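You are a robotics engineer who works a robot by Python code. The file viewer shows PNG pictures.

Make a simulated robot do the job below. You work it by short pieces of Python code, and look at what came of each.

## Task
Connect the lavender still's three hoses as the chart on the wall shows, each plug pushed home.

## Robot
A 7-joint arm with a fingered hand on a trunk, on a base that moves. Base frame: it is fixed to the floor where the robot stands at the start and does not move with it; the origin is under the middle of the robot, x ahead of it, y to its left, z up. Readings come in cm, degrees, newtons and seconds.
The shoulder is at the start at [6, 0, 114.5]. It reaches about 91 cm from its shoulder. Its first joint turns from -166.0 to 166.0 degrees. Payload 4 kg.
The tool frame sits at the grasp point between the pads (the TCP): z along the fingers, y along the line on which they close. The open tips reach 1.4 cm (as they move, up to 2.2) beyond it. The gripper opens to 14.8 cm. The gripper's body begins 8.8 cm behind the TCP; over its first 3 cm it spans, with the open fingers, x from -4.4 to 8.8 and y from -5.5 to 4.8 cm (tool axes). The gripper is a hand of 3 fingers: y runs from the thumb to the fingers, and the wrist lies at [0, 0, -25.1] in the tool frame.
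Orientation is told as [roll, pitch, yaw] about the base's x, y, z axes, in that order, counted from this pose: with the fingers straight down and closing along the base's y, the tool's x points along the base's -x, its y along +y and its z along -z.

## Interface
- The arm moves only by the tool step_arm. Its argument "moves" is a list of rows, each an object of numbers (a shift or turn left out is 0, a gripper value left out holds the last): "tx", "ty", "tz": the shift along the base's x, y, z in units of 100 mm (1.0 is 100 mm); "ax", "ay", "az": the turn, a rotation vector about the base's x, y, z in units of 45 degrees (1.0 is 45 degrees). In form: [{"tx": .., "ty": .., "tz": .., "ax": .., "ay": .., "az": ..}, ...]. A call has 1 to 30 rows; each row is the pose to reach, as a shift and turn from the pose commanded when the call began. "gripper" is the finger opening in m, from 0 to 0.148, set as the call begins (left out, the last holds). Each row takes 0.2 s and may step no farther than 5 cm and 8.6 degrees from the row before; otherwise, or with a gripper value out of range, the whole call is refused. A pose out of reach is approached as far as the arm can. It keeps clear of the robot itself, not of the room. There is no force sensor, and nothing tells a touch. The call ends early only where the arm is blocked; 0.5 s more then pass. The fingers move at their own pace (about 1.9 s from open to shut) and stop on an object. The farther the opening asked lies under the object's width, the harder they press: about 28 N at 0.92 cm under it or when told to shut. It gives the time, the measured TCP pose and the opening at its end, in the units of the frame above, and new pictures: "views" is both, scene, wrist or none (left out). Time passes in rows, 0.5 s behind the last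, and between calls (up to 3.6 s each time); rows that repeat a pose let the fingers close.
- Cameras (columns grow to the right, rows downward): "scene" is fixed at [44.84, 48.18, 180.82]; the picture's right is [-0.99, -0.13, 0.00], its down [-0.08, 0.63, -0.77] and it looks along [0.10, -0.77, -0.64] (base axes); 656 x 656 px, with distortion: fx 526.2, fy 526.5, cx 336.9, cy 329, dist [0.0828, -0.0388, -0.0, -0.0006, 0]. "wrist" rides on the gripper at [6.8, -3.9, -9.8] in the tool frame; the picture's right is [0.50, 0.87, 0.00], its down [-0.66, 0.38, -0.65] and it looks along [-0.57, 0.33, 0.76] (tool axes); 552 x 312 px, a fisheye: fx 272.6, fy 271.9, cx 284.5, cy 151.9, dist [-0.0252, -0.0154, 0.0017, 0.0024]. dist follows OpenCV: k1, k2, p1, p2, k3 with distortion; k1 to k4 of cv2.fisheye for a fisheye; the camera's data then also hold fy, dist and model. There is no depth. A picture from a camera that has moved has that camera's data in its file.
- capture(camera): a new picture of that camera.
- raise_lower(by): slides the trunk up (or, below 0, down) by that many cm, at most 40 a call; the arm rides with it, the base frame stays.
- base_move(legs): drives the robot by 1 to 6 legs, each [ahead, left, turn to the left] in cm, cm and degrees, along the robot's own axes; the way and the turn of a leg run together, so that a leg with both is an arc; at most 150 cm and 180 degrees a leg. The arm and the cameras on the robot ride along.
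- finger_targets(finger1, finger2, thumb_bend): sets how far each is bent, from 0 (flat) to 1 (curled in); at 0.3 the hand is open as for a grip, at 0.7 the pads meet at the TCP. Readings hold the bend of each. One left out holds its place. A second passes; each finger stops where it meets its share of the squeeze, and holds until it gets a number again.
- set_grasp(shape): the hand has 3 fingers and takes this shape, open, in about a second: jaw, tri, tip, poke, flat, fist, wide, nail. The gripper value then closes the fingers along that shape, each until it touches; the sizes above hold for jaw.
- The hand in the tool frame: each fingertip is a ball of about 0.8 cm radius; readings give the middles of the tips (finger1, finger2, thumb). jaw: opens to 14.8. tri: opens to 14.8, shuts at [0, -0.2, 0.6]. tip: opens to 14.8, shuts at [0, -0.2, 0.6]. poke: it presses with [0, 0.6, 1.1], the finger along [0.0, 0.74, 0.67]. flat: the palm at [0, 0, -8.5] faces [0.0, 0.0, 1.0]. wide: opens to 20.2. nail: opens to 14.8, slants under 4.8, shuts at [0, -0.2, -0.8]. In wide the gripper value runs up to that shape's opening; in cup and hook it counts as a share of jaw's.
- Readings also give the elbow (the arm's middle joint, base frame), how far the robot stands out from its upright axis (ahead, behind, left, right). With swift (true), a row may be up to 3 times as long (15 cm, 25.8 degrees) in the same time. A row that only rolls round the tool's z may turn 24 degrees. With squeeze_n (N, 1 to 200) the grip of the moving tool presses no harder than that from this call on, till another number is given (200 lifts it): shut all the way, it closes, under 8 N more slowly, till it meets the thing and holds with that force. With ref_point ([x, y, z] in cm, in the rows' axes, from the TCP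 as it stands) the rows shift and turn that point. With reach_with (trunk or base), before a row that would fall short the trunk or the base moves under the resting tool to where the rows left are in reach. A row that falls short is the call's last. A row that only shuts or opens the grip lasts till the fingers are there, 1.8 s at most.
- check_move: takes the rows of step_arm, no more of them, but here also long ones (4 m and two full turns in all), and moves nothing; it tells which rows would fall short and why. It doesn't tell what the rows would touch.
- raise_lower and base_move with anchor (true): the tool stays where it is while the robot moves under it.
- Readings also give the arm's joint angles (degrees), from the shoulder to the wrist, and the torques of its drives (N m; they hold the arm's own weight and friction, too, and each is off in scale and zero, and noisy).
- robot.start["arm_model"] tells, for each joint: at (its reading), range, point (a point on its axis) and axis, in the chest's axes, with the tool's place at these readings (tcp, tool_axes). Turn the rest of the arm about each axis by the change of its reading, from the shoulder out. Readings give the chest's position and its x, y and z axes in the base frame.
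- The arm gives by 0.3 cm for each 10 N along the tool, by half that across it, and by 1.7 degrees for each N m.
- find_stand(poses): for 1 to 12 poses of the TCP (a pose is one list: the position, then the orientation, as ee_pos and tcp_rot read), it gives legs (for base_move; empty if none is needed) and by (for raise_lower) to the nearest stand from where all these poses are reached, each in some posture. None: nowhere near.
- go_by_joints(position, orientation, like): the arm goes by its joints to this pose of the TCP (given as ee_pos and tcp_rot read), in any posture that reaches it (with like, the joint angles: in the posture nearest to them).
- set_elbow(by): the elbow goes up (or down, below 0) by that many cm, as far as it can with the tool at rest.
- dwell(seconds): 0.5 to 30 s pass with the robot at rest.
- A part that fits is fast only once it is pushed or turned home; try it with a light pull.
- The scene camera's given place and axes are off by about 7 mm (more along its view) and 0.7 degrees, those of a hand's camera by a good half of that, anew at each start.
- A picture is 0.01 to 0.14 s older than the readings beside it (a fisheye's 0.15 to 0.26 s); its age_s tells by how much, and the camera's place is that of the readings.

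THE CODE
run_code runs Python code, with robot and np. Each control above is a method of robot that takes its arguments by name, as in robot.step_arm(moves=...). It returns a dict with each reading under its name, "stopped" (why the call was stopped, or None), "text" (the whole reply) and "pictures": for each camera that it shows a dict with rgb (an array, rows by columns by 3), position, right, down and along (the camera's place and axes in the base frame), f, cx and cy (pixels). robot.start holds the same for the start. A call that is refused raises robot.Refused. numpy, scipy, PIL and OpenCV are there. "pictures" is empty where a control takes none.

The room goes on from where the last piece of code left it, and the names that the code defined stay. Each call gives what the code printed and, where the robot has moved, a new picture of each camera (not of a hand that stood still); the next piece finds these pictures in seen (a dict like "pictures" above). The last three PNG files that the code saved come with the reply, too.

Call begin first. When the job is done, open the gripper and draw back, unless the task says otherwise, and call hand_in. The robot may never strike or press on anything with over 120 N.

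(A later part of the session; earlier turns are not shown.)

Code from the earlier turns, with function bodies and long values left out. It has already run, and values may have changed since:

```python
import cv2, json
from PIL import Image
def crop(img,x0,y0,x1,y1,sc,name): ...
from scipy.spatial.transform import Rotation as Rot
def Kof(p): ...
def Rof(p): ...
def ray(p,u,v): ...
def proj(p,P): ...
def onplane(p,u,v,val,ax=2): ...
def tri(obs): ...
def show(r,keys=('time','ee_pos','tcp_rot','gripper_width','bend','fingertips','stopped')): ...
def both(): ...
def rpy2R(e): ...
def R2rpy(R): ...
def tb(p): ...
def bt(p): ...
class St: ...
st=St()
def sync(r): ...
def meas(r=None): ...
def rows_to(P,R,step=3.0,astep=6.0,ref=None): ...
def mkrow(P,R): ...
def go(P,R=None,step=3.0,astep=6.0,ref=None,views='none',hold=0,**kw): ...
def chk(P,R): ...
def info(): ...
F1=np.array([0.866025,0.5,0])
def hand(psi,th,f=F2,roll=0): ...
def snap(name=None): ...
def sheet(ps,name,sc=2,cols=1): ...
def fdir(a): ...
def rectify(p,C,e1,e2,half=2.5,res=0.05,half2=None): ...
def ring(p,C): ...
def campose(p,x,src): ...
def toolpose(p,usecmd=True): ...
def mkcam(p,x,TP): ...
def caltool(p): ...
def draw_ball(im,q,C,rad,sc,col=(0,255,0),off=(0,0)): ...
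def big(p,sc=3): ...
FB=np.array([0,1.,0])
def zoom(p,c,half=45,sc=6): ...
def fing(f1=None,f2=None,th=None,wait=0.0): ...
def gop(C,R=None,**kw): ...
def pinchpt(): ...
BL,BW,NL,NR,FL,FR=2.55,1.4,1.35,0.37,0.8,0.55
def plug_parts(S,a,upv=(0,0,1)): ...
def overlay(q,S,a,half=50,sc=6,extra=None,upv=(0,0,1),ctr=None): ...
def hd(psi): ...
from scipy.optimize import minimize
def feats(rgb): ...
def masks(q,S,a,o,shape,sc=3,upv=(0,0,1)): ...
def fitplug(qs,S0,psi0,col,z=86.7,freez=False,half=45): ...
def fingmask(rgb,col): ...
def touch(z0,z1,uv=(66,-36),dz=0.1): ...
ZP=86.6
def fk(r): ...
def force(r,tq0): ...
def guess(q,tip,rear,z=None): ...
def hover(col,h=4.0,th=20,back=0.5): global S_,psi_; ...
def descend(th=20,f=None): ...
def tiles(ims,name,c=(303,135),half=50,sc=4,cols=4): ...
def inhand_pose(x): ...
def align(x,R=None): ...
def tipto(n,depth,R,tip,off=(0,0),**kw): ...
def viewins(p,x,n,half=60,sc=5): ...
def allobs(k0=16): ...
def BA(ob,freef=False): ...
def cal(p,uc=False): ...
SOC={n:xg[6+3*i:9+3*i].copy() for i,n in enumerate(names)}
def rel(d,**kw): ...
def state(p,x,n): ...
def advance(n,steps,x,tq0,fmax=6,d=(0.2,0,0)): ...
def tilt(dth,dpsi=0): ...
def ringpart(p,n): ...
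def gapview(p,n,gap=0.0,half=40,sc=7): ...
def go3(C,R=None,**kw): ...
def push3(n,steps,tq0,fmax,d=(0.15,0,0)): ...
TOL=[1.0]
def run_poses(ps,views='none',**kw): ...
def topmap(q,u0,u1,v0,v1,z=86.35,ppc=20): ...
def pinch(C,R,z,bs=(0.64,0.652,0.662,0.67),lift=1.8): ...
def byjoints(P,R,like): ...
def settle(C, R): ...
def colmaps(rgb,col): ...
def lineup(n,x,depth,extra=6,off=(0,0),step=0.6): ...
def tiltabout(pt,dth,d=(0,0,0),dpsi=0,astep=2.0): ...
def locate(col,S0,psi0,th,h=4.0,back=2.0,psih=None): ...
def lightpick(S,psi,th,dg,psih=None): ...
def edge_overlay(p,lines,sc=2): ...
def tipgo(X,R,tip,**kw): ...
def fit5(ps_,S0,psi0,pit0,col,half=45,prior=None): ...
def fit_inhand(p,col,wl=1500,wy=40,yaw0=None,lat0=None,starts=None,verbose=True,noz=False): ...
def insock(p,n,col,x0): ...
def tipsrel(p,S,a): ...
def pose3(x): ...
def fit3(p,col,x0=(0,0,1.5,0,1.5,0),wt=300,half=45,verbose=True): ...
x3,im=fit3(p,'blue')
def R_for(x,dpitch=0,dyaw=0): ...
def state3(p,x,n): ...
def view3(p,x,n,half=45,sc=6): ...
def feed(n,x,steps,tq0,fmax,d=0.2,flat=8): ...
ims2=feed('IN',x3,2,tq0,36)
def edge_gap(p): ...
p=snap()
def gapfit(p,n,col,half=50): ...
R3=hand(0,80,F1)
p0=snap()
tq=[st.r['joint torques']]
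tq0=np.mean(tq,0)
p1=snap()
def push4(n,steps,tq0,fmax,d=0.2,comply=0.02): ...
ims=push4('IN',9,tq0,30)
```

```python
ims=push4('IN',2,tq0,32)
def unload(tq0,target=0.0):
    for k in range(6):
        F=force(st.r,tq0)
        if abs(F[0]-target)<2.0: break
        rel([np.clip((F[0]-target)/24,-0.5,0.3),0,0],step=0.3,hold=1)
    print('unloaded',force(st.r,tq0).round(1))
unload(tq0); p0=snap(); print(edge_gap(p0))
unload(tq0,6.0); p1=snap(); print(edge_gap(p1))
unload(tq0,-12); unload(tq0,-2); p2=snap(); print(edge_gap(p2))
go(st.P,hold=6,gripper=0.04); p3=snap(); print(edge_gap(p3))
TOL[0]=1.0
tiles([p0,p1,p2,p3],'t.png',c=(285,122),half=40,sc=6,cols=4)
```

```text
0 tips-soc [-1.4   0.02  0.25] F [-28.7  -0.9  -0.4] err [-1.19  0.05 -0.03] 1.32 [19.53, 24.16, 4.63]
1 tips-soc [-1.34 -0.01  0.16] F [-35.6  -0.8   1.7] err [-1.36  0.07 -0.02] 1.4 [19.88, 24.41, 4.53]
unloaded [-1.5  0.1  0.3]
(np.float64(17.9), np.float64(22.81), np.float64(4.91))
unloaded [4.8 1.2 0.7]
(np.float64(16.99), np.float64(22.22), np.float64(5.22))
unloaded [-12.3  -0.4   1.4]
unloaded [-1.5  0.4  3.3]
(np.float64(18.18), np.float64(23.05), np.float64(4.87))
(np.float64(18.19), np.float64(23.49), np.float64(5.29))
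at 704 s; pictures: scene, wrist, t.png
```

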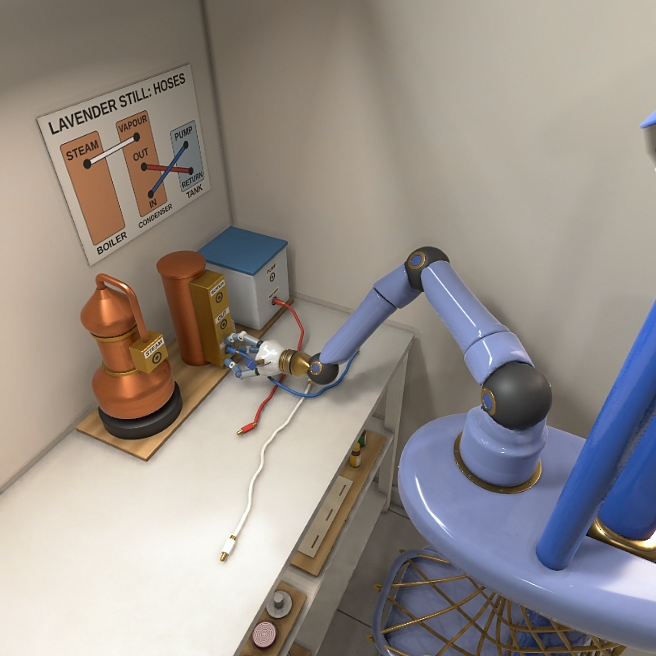

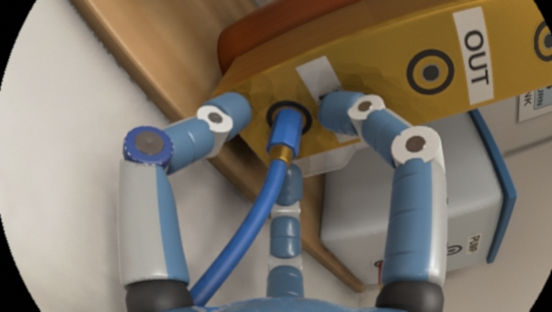

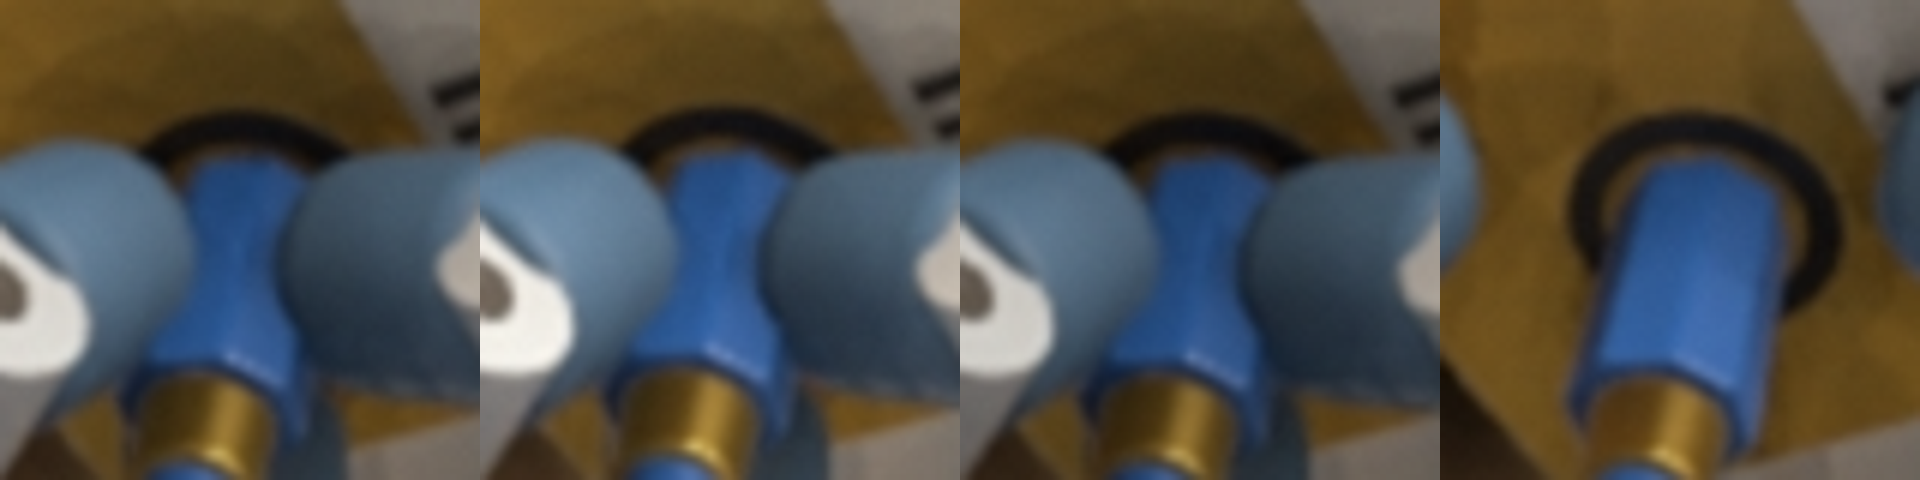

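```python
rel([-2.5,0,0.5],step=1); rel([-3,0,5],step=1.5); 
go3([76,-20,104],hand(-10,30,F1),step=2.5,hold=2); p=snap(); Image.fromarray(big(p,2)).save('w.png'); info()
r=robot.capture(camera='scene'); crop(r['pictures']['scene']['rgb'],150,220,450,580,3,'s.png')
```

```text
t 708.8 tcp(uvz) [ 75.62 -19.88 104.39] err [-0.08  0.07 -0.13] aerr [-0.15 -0.11  0.07] 
 q [-23.1, 19.7, -40.8, 119.6, 44.7, 19.8, 18.3] elbow [ 39.94  -6.67 145.33] 
 tips [[2.4, 1.46, 0.66], [-2.42, 1.34, 0.66], [0.0, -2.81, 0.53]] [0.59, 0.59, 0.59] tq [1.07, -9.37, -1.31, -5.81, 0.01, -0.5, -0.05]
at 709 s; pictures: scene, wrist, w.png, s.png
```

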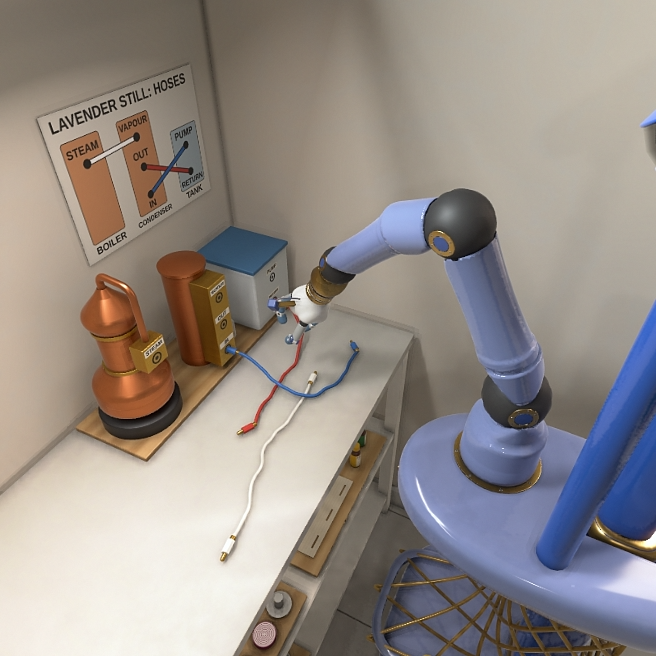

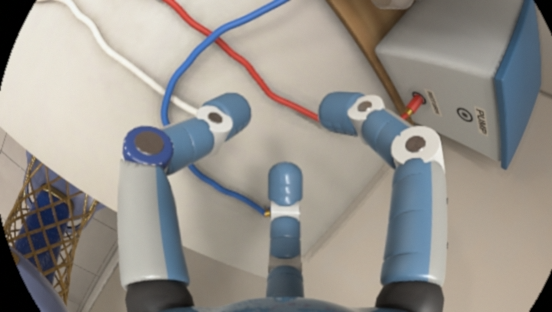

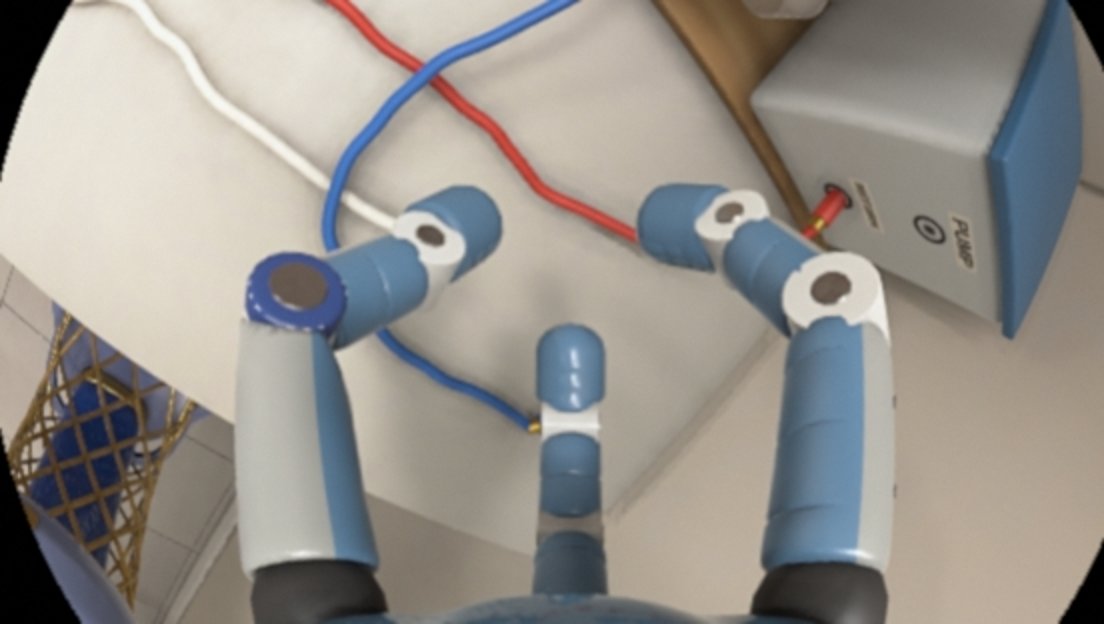

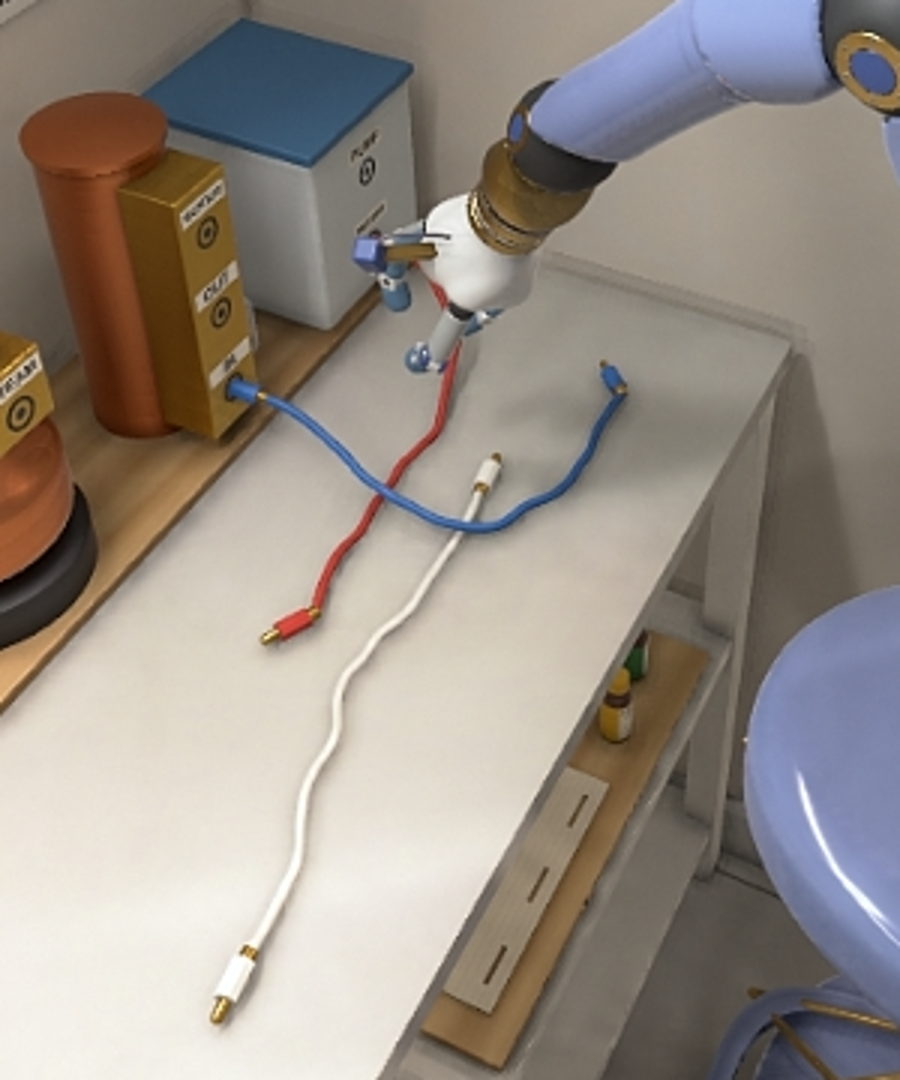

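```python
ps_=r['pictures']['scene']
S0,psi0=guess(ps_,(351,341),(357.3,350.3)); print(S0,psi0)
print('IN check',proj(ps_,bt(SOC['IN'])))
go(st.P,hold=6,gripper=0.09)
fing(0.5,0.5,1.0); fing(0.6,0.6)
gop([S0[0]-2,S0[1]+3,100],hand(psi0,20,FB),step=2.5,hold=1); info()
gop([S0[0]-1.3,S0[1]+1.5,93],step=2.5,hold=2)
p=snap(); Image.fromarray(big(p,2)).save('w.png'); info()
```

```text
[ 69.85 -40.23  86.6 ] -42.08270131819644
IN check [229.19 352.35]
fing [0.5, 0.5, 0.88] [[3.88, 2.32, 0.58], [-3.94, 2.3, 0.6], [0.01, 1.85, -2.15]] None
fing [0.6, 0.6, 1.0] [[2.19, 1.25, 0.58], [-2.27, 1.25, 0.65], [0.01, 2.84, -4.1]] None
t 715.6 tcp(uvz) [ 67.11 -36.39 100.15] err [ 0.02  0.15 -0.12] aerr [-0.15  0.13 -0.17] 
 q [-1.8, 26.7, -40.1, 115.7, 31.2, 26.3, -16.1] elbow [ 43.87 -11.85 144.06] 
 tips [[2.19, 1.25, 0.58], [-2.27, 1.25, 0.65], [-0.03, 2.78, -3.8]] [0.6, 0.6, 0.99] tq [0.67, -10.55, -2.26, -5.77, -0.06, -0.34, -0.08]
t 716.6 tcp(uvz) [ 67.67 -38.09  93.26] err [-0.11 -0.05 -0.01] aerr [-0.15  0.13 -0.27] 
 q [10.2, 34.9, -27.4, 114.5, 39.9, 17.5, -24.8] elbow [ 47.57 -15.44 140.64] 
 tips [[2.19, 1.25, 0.58], [-2.27, 1.25, 0.65], [-0.03, 2.78, -3.8]] [0.6, 0.6, 1.0] tq [1.46, -13.23, -1.63, -4.71, 0.08, -0.45, -0.13]
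at 717 s; pictures: scene, wrist, w.png
```

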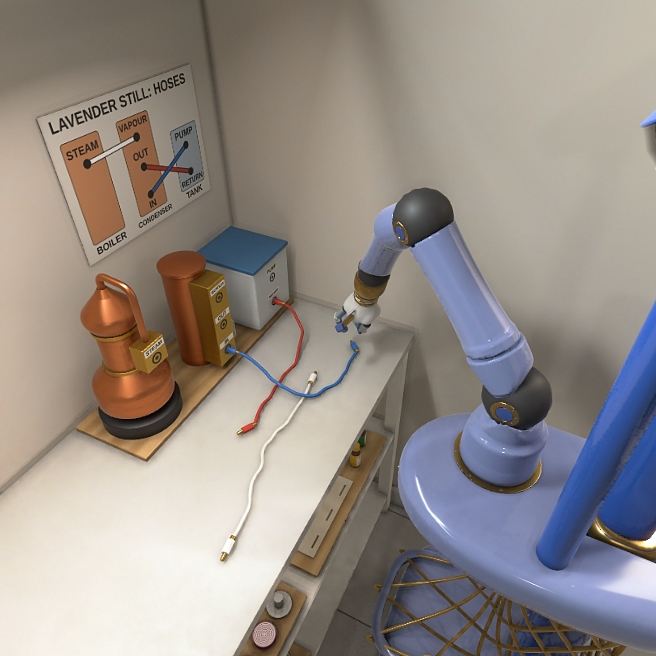

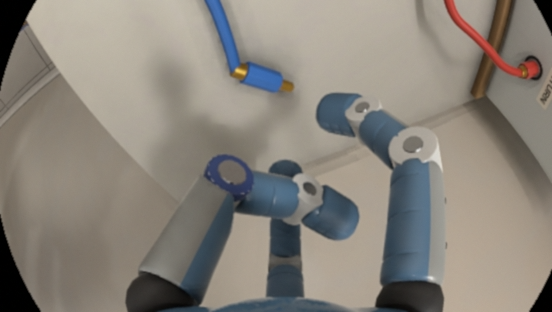

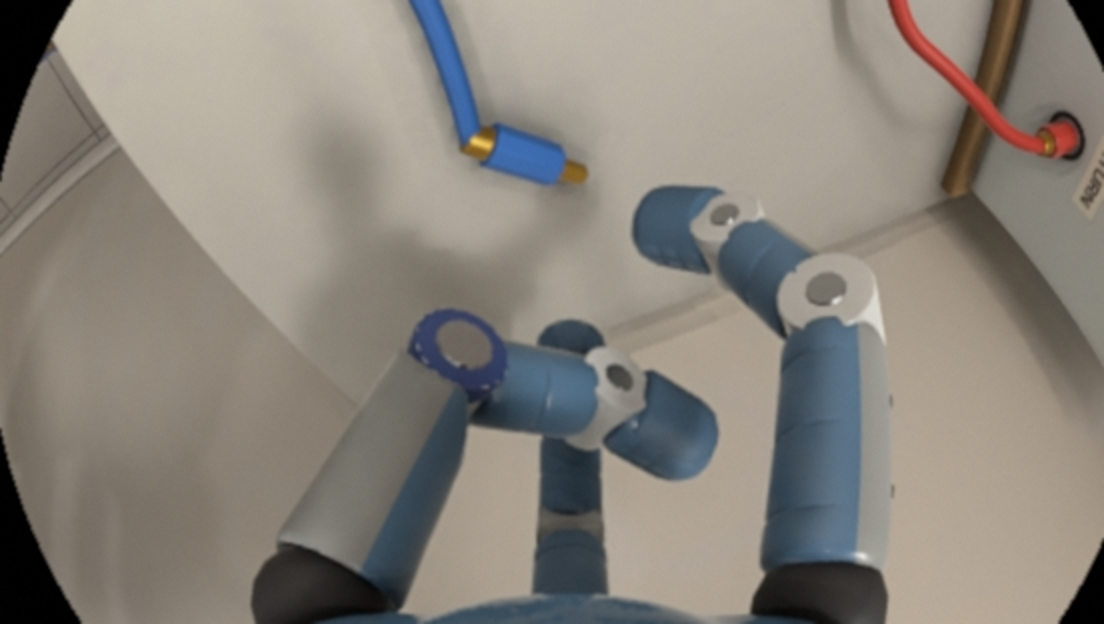

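```python
q=cal(p); S0,psi0=guess(q,(292,87),(240,73)); S,psi=fitplug([q],S0,psi0,'blue',ZP); print(S0,psi0,S,psi)
S,psi,im=locate('blue',S,psi,22,h=3.5,back=1.4); Image.fromarray(im).save('f.png')
C,z0,ims=lightpick(S,psi,22,1.45)
tiles(ims,'t.png')
```

```text
[ 69.06 -39.71  86.6 ] -40.589940649966366 [ 68.91 -39.55  86.6 ] -43.4527643280881
plug [ 68.99 -39.55  86.6 ] -43.42795231380974 q [18.0, 36.3, -17.4, 117.7, 44.5, 7.5, -29.9] err [ 0.01 -0.18 -0.13]
fing [0.63, 0.63, 1.0] [[1.86, 0.96, 0.63], [-1.78, 1.08, 0.57], [-0.03, 2.78, -3.8]] None
[(87.3, 0.4), (87.23, 1.7), (87.16, 0.6), (87.09, 1.6), (87.02, 1.8), (86.95, 2.9)] 87.04714535442058
fing [0.65, 0.65, 1.0] [[1.53, 0.84, 0.63], [-1.45, 0.83, 0.63], [-0.03, 2.78, -3.8]] None
fing [0.66, 0.66, 1.0] [[1.29, 0.68, 0.54], [-1.43, 0.75, 0.6], [-0.03, 2.78, -3.8]] None
[[1.35, 0.8, 0.38], [-1.35, 0.76, 0.52], [-0.03, 2.78, -3.8]]
at 731 s; pictures: scene, wrist, f.png, t.png
```

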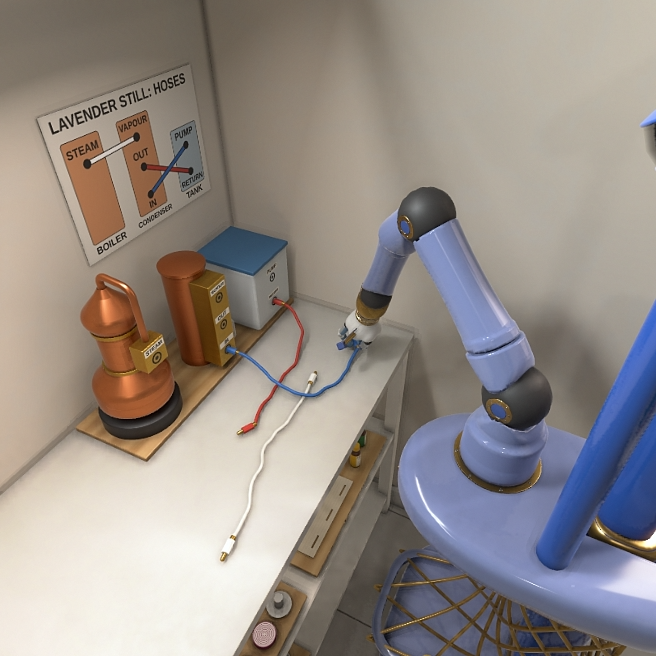

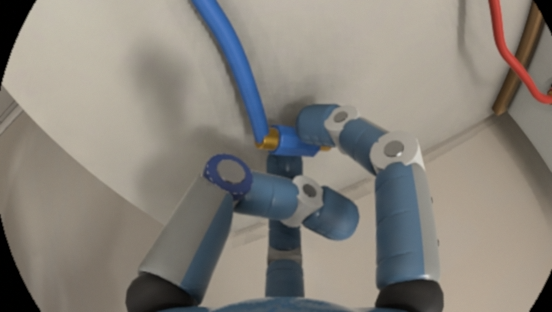

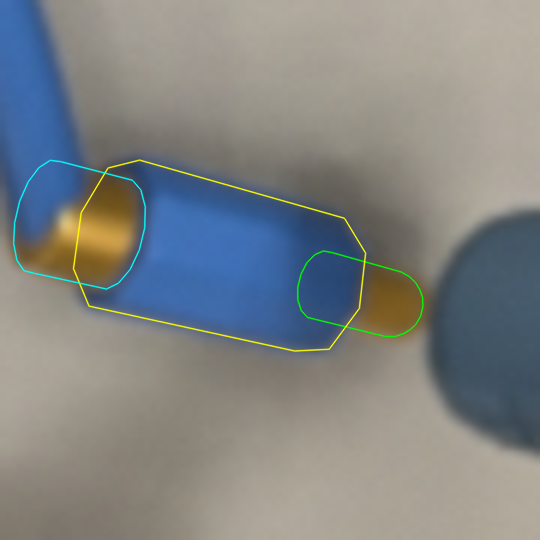

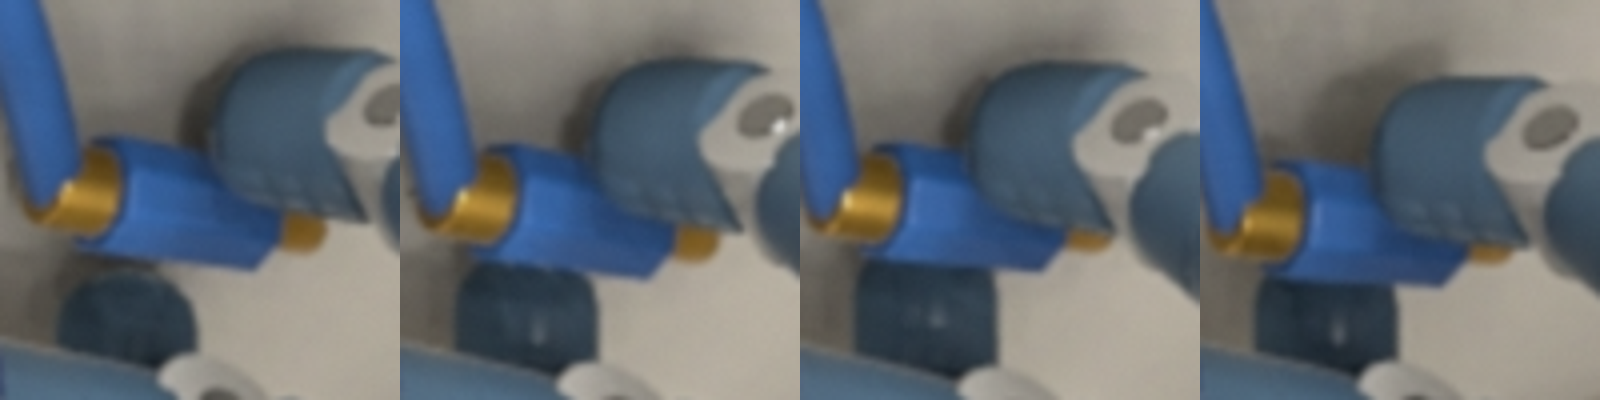

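```python
ims=[]
gop([69,-38,90],hand(-40,22,FB),step=1); ims.append(snap())
gop([76,-34,92],hand(-15,22,FB),step=1.5,astep=4); ims.append(snap())
gop([84,-29,91.5],hand(0,22,FB),step=1.5,astep=4); ims.append(snap())
gop([88,-28,89.5],hand(0,22,FB),step=1.0,hold=1); p=snap(); ims.append(p); print(st.r['fingertips']); info()
tiles(ims,'t.png')
x,im=fit_inhand(p,'blue'); Image.fromarray(im).save('f.png')
```

```text
[[1.35, 0.8, 0.38], [-1.35, 0.76, 0.52], [-0.03, 2.78, -3.8]]
t 737.5 tcp(uvz) [ 86.94 -27.92  89.67] err [-0.03  0.08 -0.06] aerr [ 0.1  -0.2   0.15] 
 q [13.9, 52.4, -9.0, 82.3, 31.1, 27.6, -43.5] elbow [ 53.7  -17.12 132.83] 
 tips [[1.35, 0.8, 0.38], [-1.35, 0.76, 0.52], [-0.03, 2.78, -3.8]] [0.67, 0.66, 1.0] tq [1.42, -18.22, -0.41, -5.8, 0.16, -0.4, -0.13]
inhand [-0.    0.88 -0.11  1.24 23.01 61.44] yaw0 0.2 tip [0.04 2.88 1.57] axis-mid [-0.01 -0.08  0.2 ] behind shoulder 1.02 cost 74.7 74.2
at 737 s; pictures: scene, wrist, t.png, f.png
```

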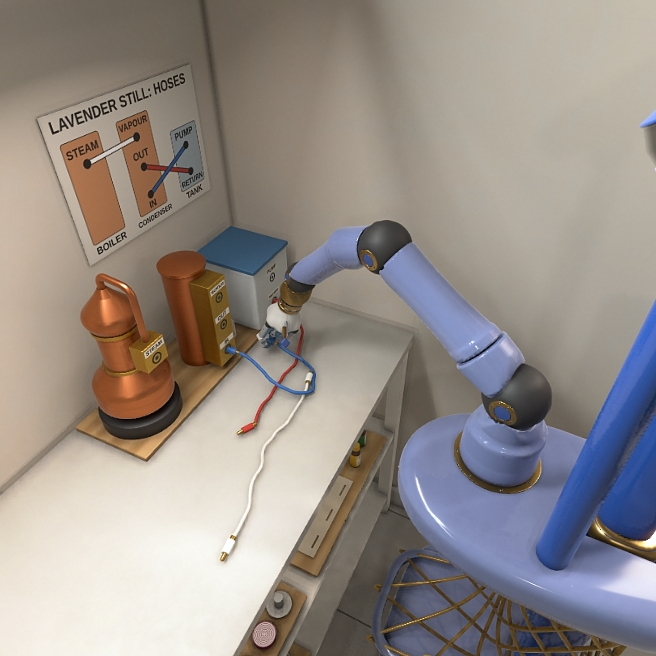

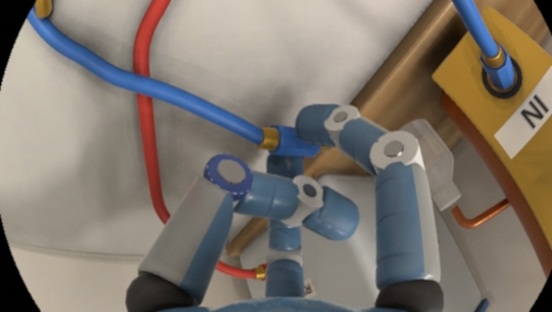

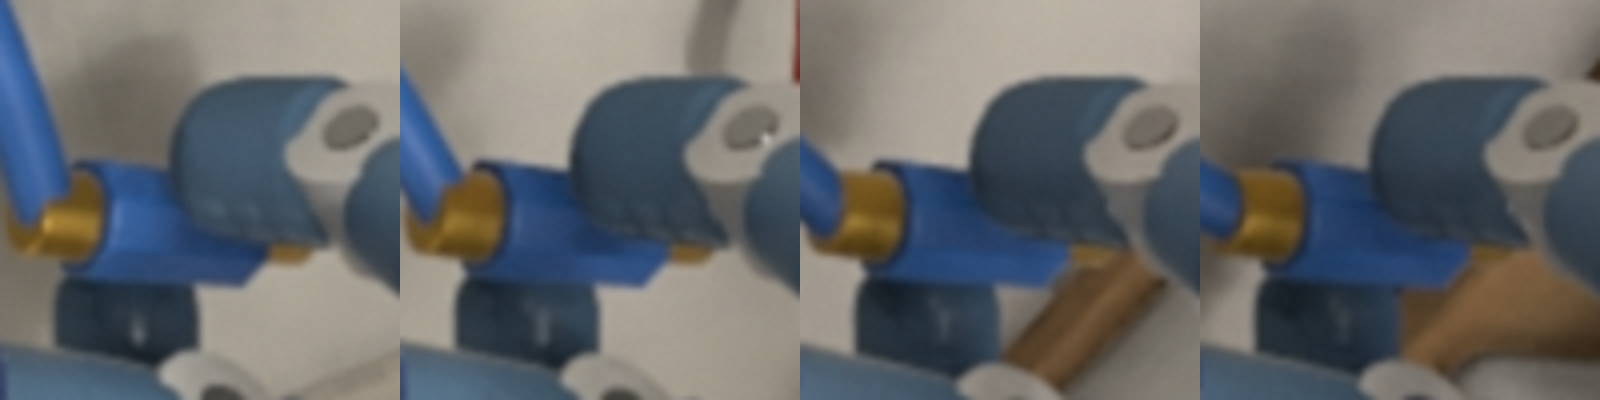

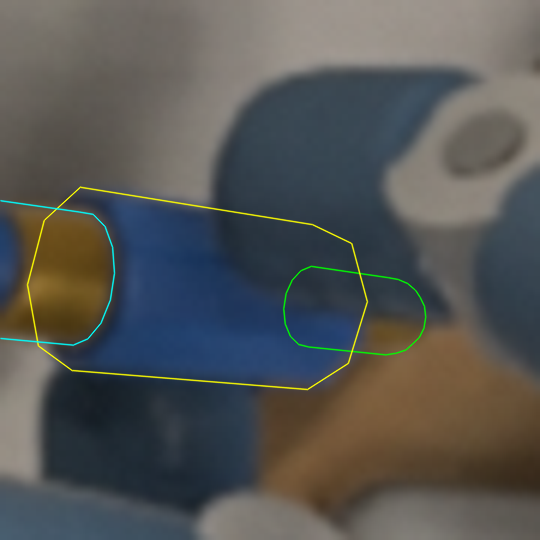

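```python
S_,a_,_=inhand_pose(x); tip=S_+NL*a_
Rp=hand(-1,33,FB)
tipgo([92.5,-28,89.6],Rp,tip,step=0.8,astep=3)
tipgo([94.2,-28,89.2],Rp,tip,step=0.6,hold=1); tq=[st.r['joint torques']]; ims=[snap()]
tipgo([94.2,-28,88.8],Rp,tip,hold=1); tq.append(st.r['joint torques']); tq0=np.mean(tq,0); ims.append(snap())
for z in (88.5,88.3,88.15,88.0,87.85):
    tipgo([94.2,-28,z],Rp,tip,hold=1); F=force(st.r,tq0); p=snap(); ims.append(p); P,R=toolpose(p,False)
    print(z,F.round(1),tb(P+R@tip),tb(P+R@p['tips'][:2].mean(0)))
    if F[2]>1.5: break
tiles(ims,'t.png',c=(303,140),half=50,sc=4,cols=4)
```

```text
88.5 [-1.3  0.2  1.9] [ 94.25 -27.97  88.46] [ 91.88 -27.98  88.25]
at 741 s; pictures: scene, wrist, t.png
```

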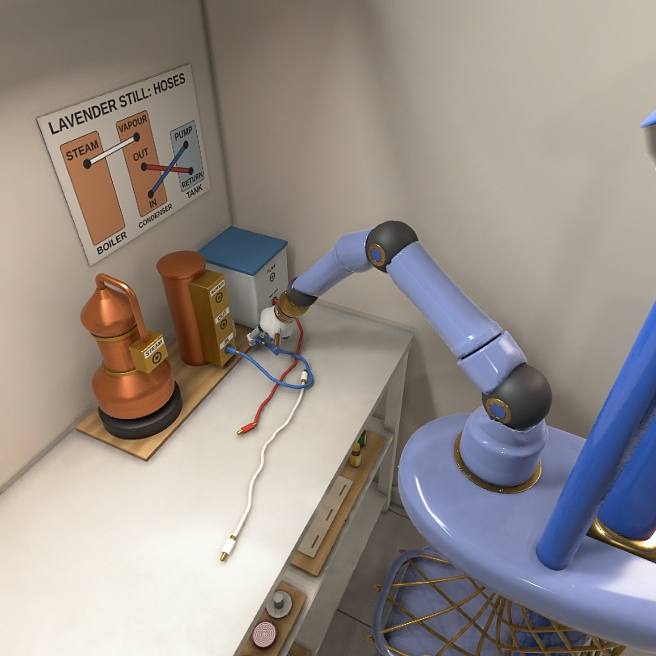

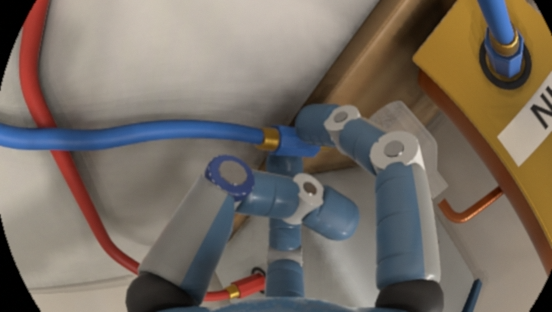

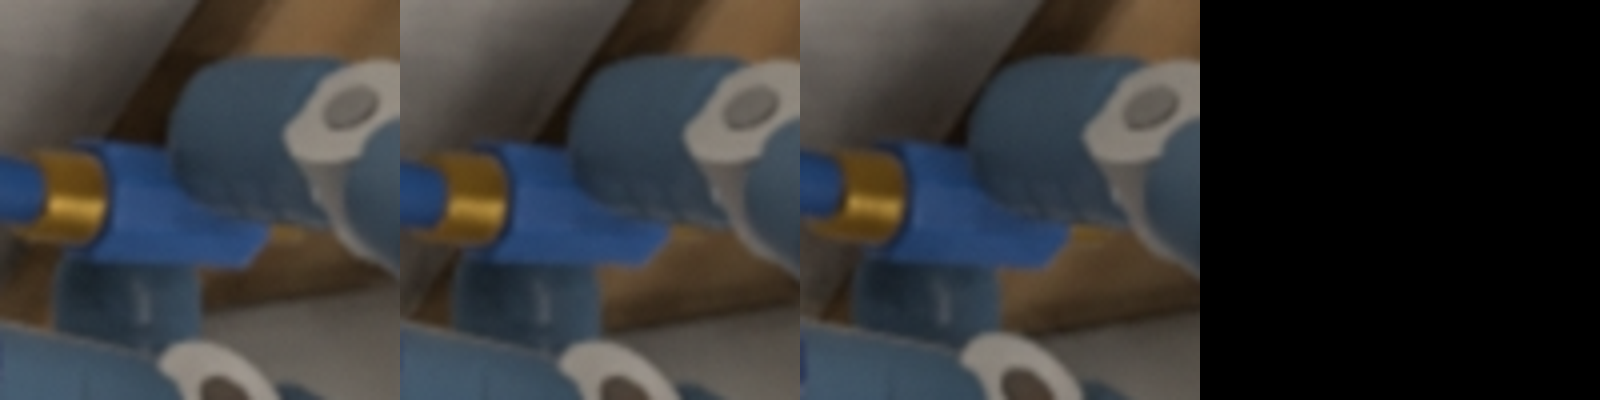

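```python
ims=[]
for z in (88.3,88.15,88.0):
    tipgo([94.2,-28,z],Rp,tip,hold=1); F=force(st.r,tq0); p=snap(); ims.append(p); P,R=toolpose(p,False)
    print(z,F.round(1),tb(P+R@tip),tb(P+R@p['tips'][:2].mean(0)))
    if F[2]>3: break
tiles(ims,'t.png',c=(303,140),half=50,sc=5,cols=3)
```

```text
88.3 [-1.2  0.1  2.3] [ 94.18 -28.08  88.35] [ 91.82 -28.08  88.13]
88.15 [-0.4 -0.4  1.1] [ 94.1  -27.91  88.15] [ 91.84 -27.88  87.61]
88.0 [-0.3 -0.   0.3] [ 94.2  -28.06  87.98] [ 92.17 -28.24  88.09]
at 744 s; pictures: scene, wrist, t.png
```

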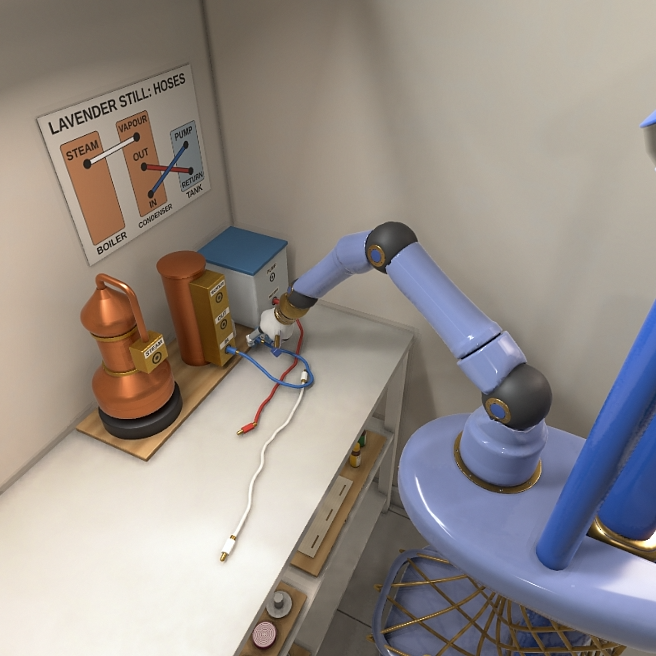

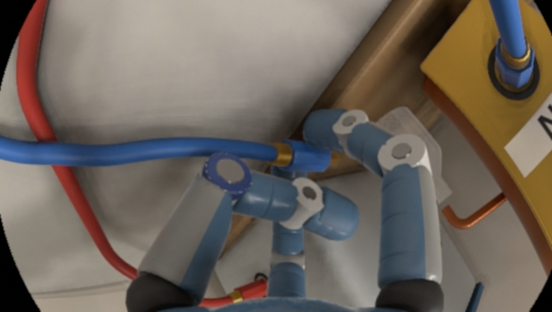

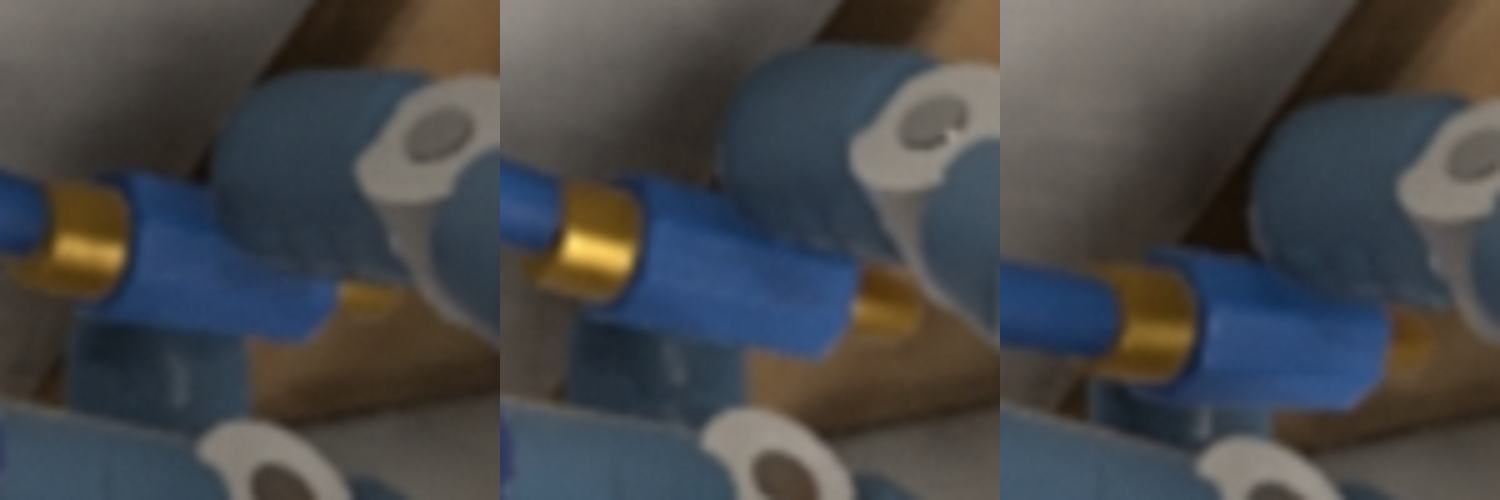

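```python
print(st.r['fingertips'],st.r['bend'])
ims=[]
for b in (0.655,0.64,0.6):
    fing(b,b); ims.append(snap())
tiles(ims,'t.png',c=(303,140),half=50,sc=5,cols=3)
```

```text
[[1.29, 1.25, 0.35], [-1.62, 1.23, 0.4], [-0.03, 2.78, -3.8]] [0.66, 0.64, 1.0]
fing [0.65, 0.65, 1.0] [[1.53, 0.72, 0.57], [-1.48, 0.83, 0.59], [-0.06, 2.81, -3.83]] None
fing [0.64, 0.64, 0.99] [[1.64, 0.85, 0.64], [-1.65, 0.93, 0.5], [-0.02, 2.77, -3.74]] None
fing [0.59, 0.59, 1.0] [[2.44, 1.28, 0.59], [-2.48, 1.34, 0.77], [-0.02, 2.77, -3.74]] None
at 747 s; pictures: scene, wrist, t.png
```

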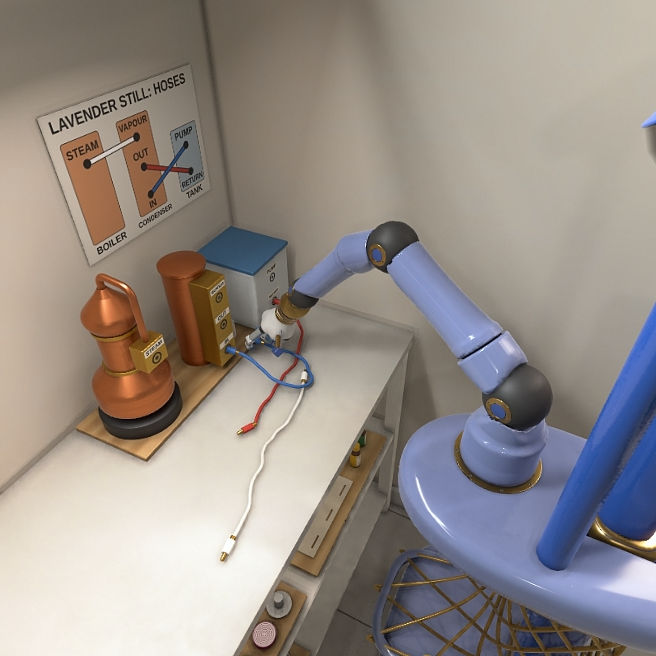

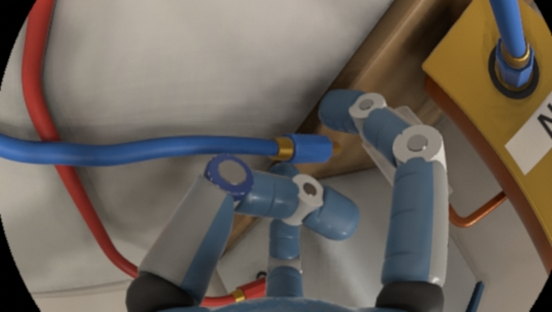

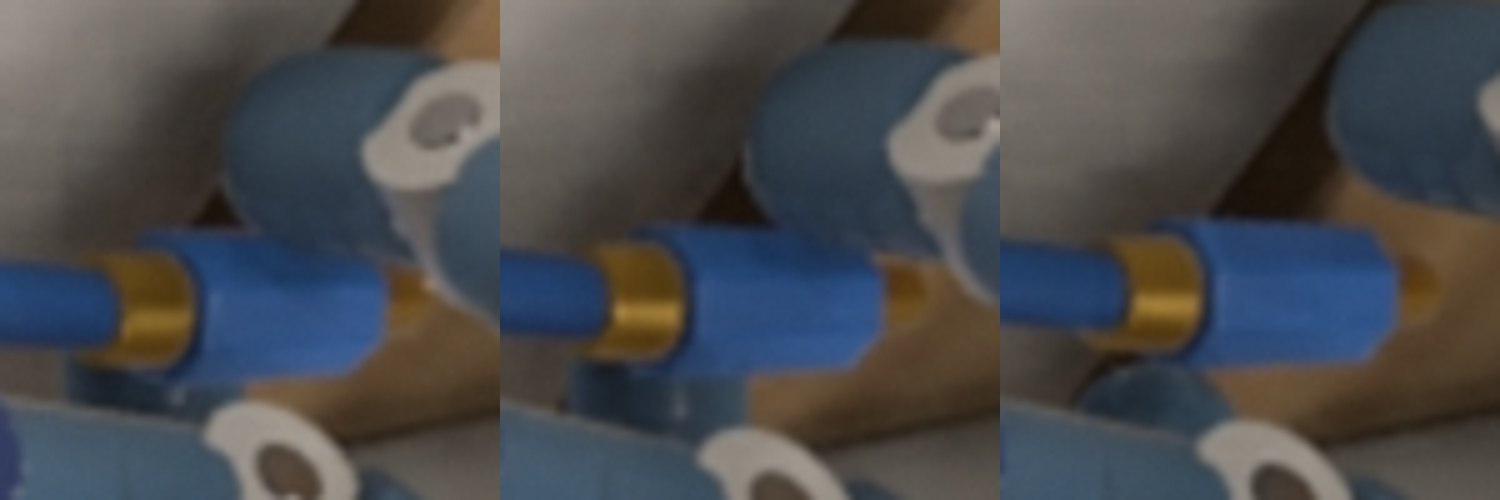

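```python
pa=snap()
rel([-0.8,0,2.5],step=0.7,hold=2); pb=snap()
gop([87,-28,93.5],hand(-30,22,FB),step=1.5,hold=2); pc=snap()
S5,a5,im=fit5([pa,pb,pc],[93.4,-28,88.2],0,5,'blue'); Image.fromarray(im).save('f.png')
Image.fromarray(big(pc,2)).save('w.png')
```

```text
fit5 [ 92.93 -27.8   88.33] [0.5  3.04] ferrule end [ 89.58 -27.83  88.15] 497
at 750 s; pictures: scene, wrist, f.png, w.png
```

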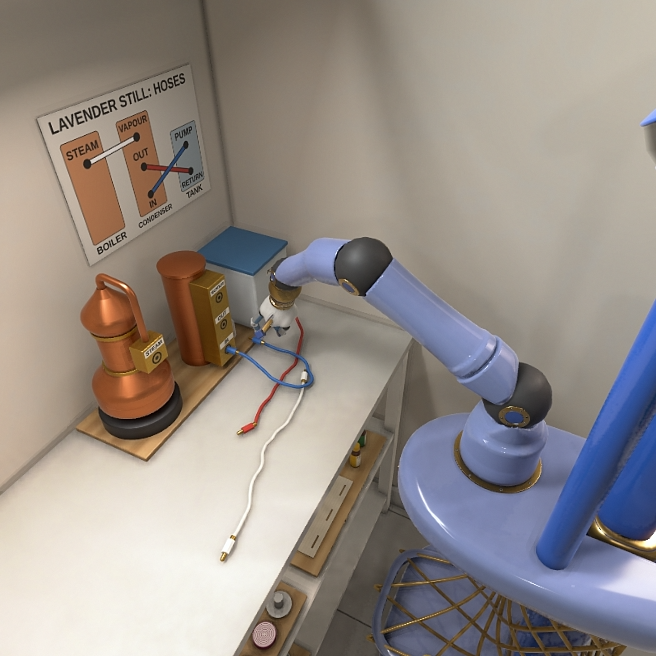

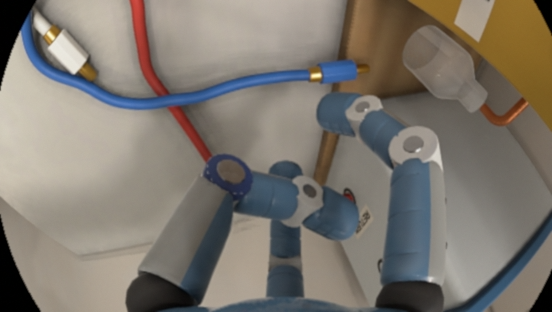

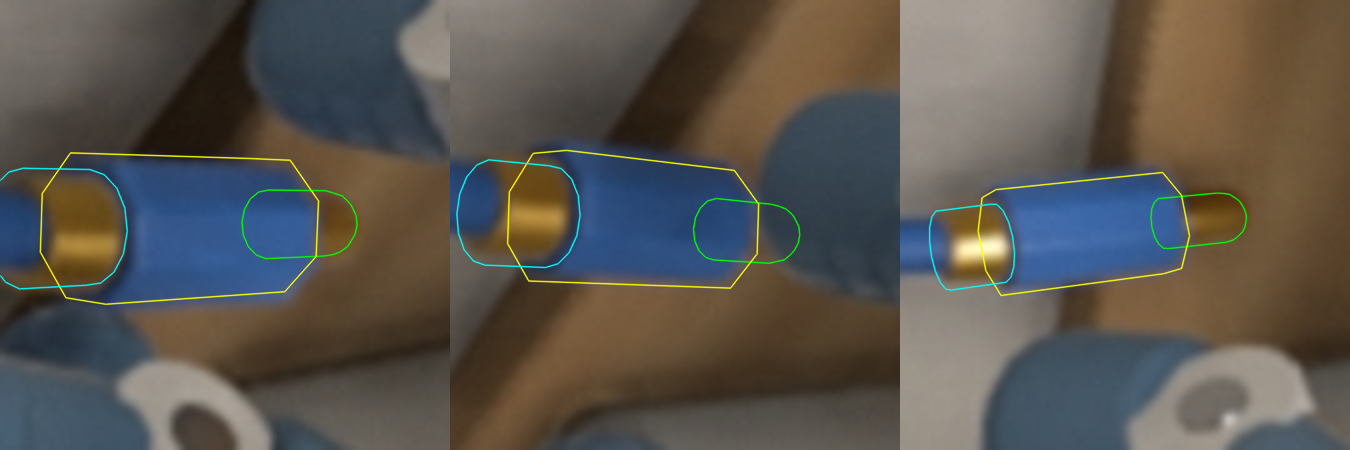

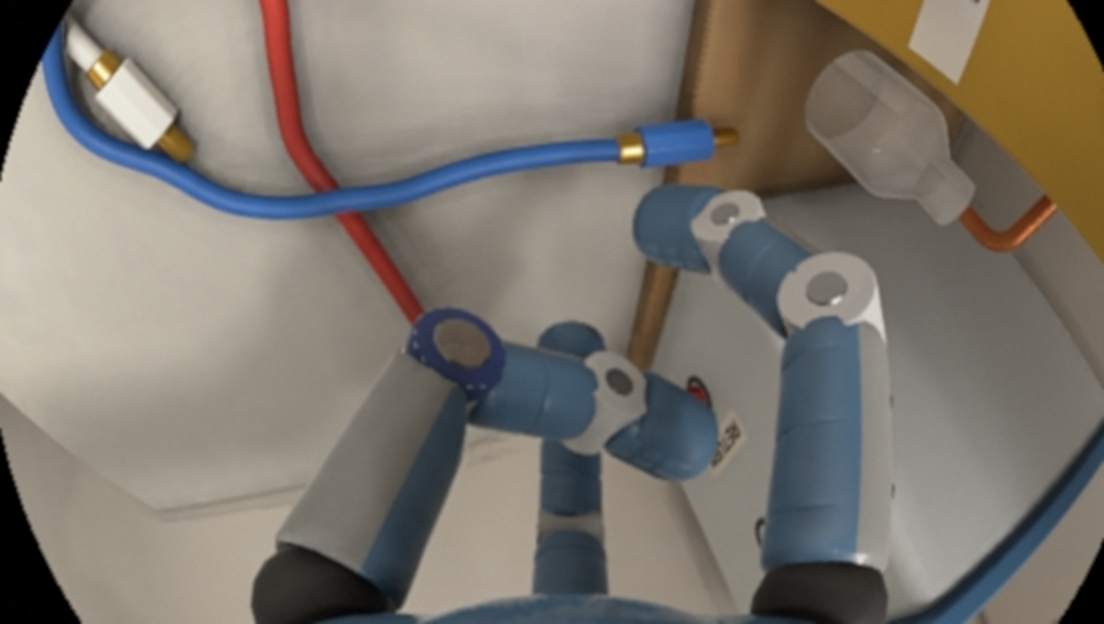

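```python
q=cal(pc); print('edge top',tb(onplane(q,349,50,87.6)),'edge foot',tb(onplane(q,341,50,86.1)))
def tochuck(C,psi=0,th=65):
    fing(0.5,0.5); fing(th=0.5); st.r=robot.set_grasp(shape='tri'); go(st.P,hold=3,gripper=0.028)
    go3(C,hand(psi,th,F1),step=2.5,hold=1); info()
gop([81,-28,101],hand(-10,30,FB),step=2)
tochuck([84,-28,98],0,66)
R3=hand(0,66,F1)
Cc=S5-1.65*a5+[0,0,0.15]; print(Cc)
go3(Cc+[-2.0,0,4],R3,step=1.5,hold=2); pd_=snap()
go3(Cc+[-0.6,0,1.9],R3,step=0.8,hold=2); pe=snap(); info()
S5,a5,im=fit5([pb,pc,pd_,pe],S5,0,3,'blue'); Image.fromarray(im).save('f.png'); tipsrel(pe,S5,a5)
```

```text
edge top [ 92.82 -26.51  87.6 ] edge foot [ 93.16 -27.46  86.1 ]
fing [0.5, 0.5, 1.0] [[3.89, 2.17, 0.63], [-3.9, 2.17, 0.62], [-0.02, 2.77, -3.74]] None
fing [0.5, 0.5, 0.6] [[3.89, 2.17, 0.63], [-3.9, 2.17, 0.62], [0.03, -1.89, -0.01]] None
elbow near wall [ 32.24 -43.01 113.28]
t 760.5 tcp(uvz) [ 83.48 -28.15  98.19] err [ 0.02 -0.15 -0.05] aerr [-0.07  0.06 -0.47] 
 q [85.9, 92.4, 79.2, 119.5, 22.1, -37.0, -49.6] elbow [ 32.24 -43.01 113.28] 
 tips [[1.88, 1.09, 0.64], [-1.85, 1.12, 0.58], [0.04, -2.24, 0.67]] [0.62, 0.62, 0.62] tq [1.14, -12.05, 8.2, 0.23, -0.65, 0.27, -0.1]
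[ 91.28 -27.81  88.39]
elbow near wall [ 36.73 -41.01 108.95]
t 764.1 tcp(uvz) [ 90.22 -27.81  90.4 ] err [ 0.09  0.   -0.14] aerr [-0.03  0.11 -0.29] 
 q [75.0, 102.5, 76.3, 101.9, 13.9, -31.9, -50.0] elbow [ 38.24 -40.53 107.27] 
 tips [[1.88, 1.09, 0.64], [-1.85, 1.12, 0.58], [0.04, -2.24, 0.67]] [0.62, 0.62, 0.62] tq [1.03, -13.35, 8.24, 1.49, -0.58, 0.2, -0.06]
fit5 [ 93.61 -28.13  87.88] [5.2  8.09] ferrule end [ 90.31 -28.43  87.41] 740
  tip [ 91.76 -27.8   92.2 ] along,left,up [-1.19  0.5   4.53] r 4.56
  tip [ 90.38 -29.68  89.29] along,left,up [-3.13 -1.25  1.87] r 2.25
  tip [ 90.46 -25.83  89.22] along,left,up [-2.71  2.58  1.73] r 3.1
at 764 s; pictures: scene, wrist, f.png
```

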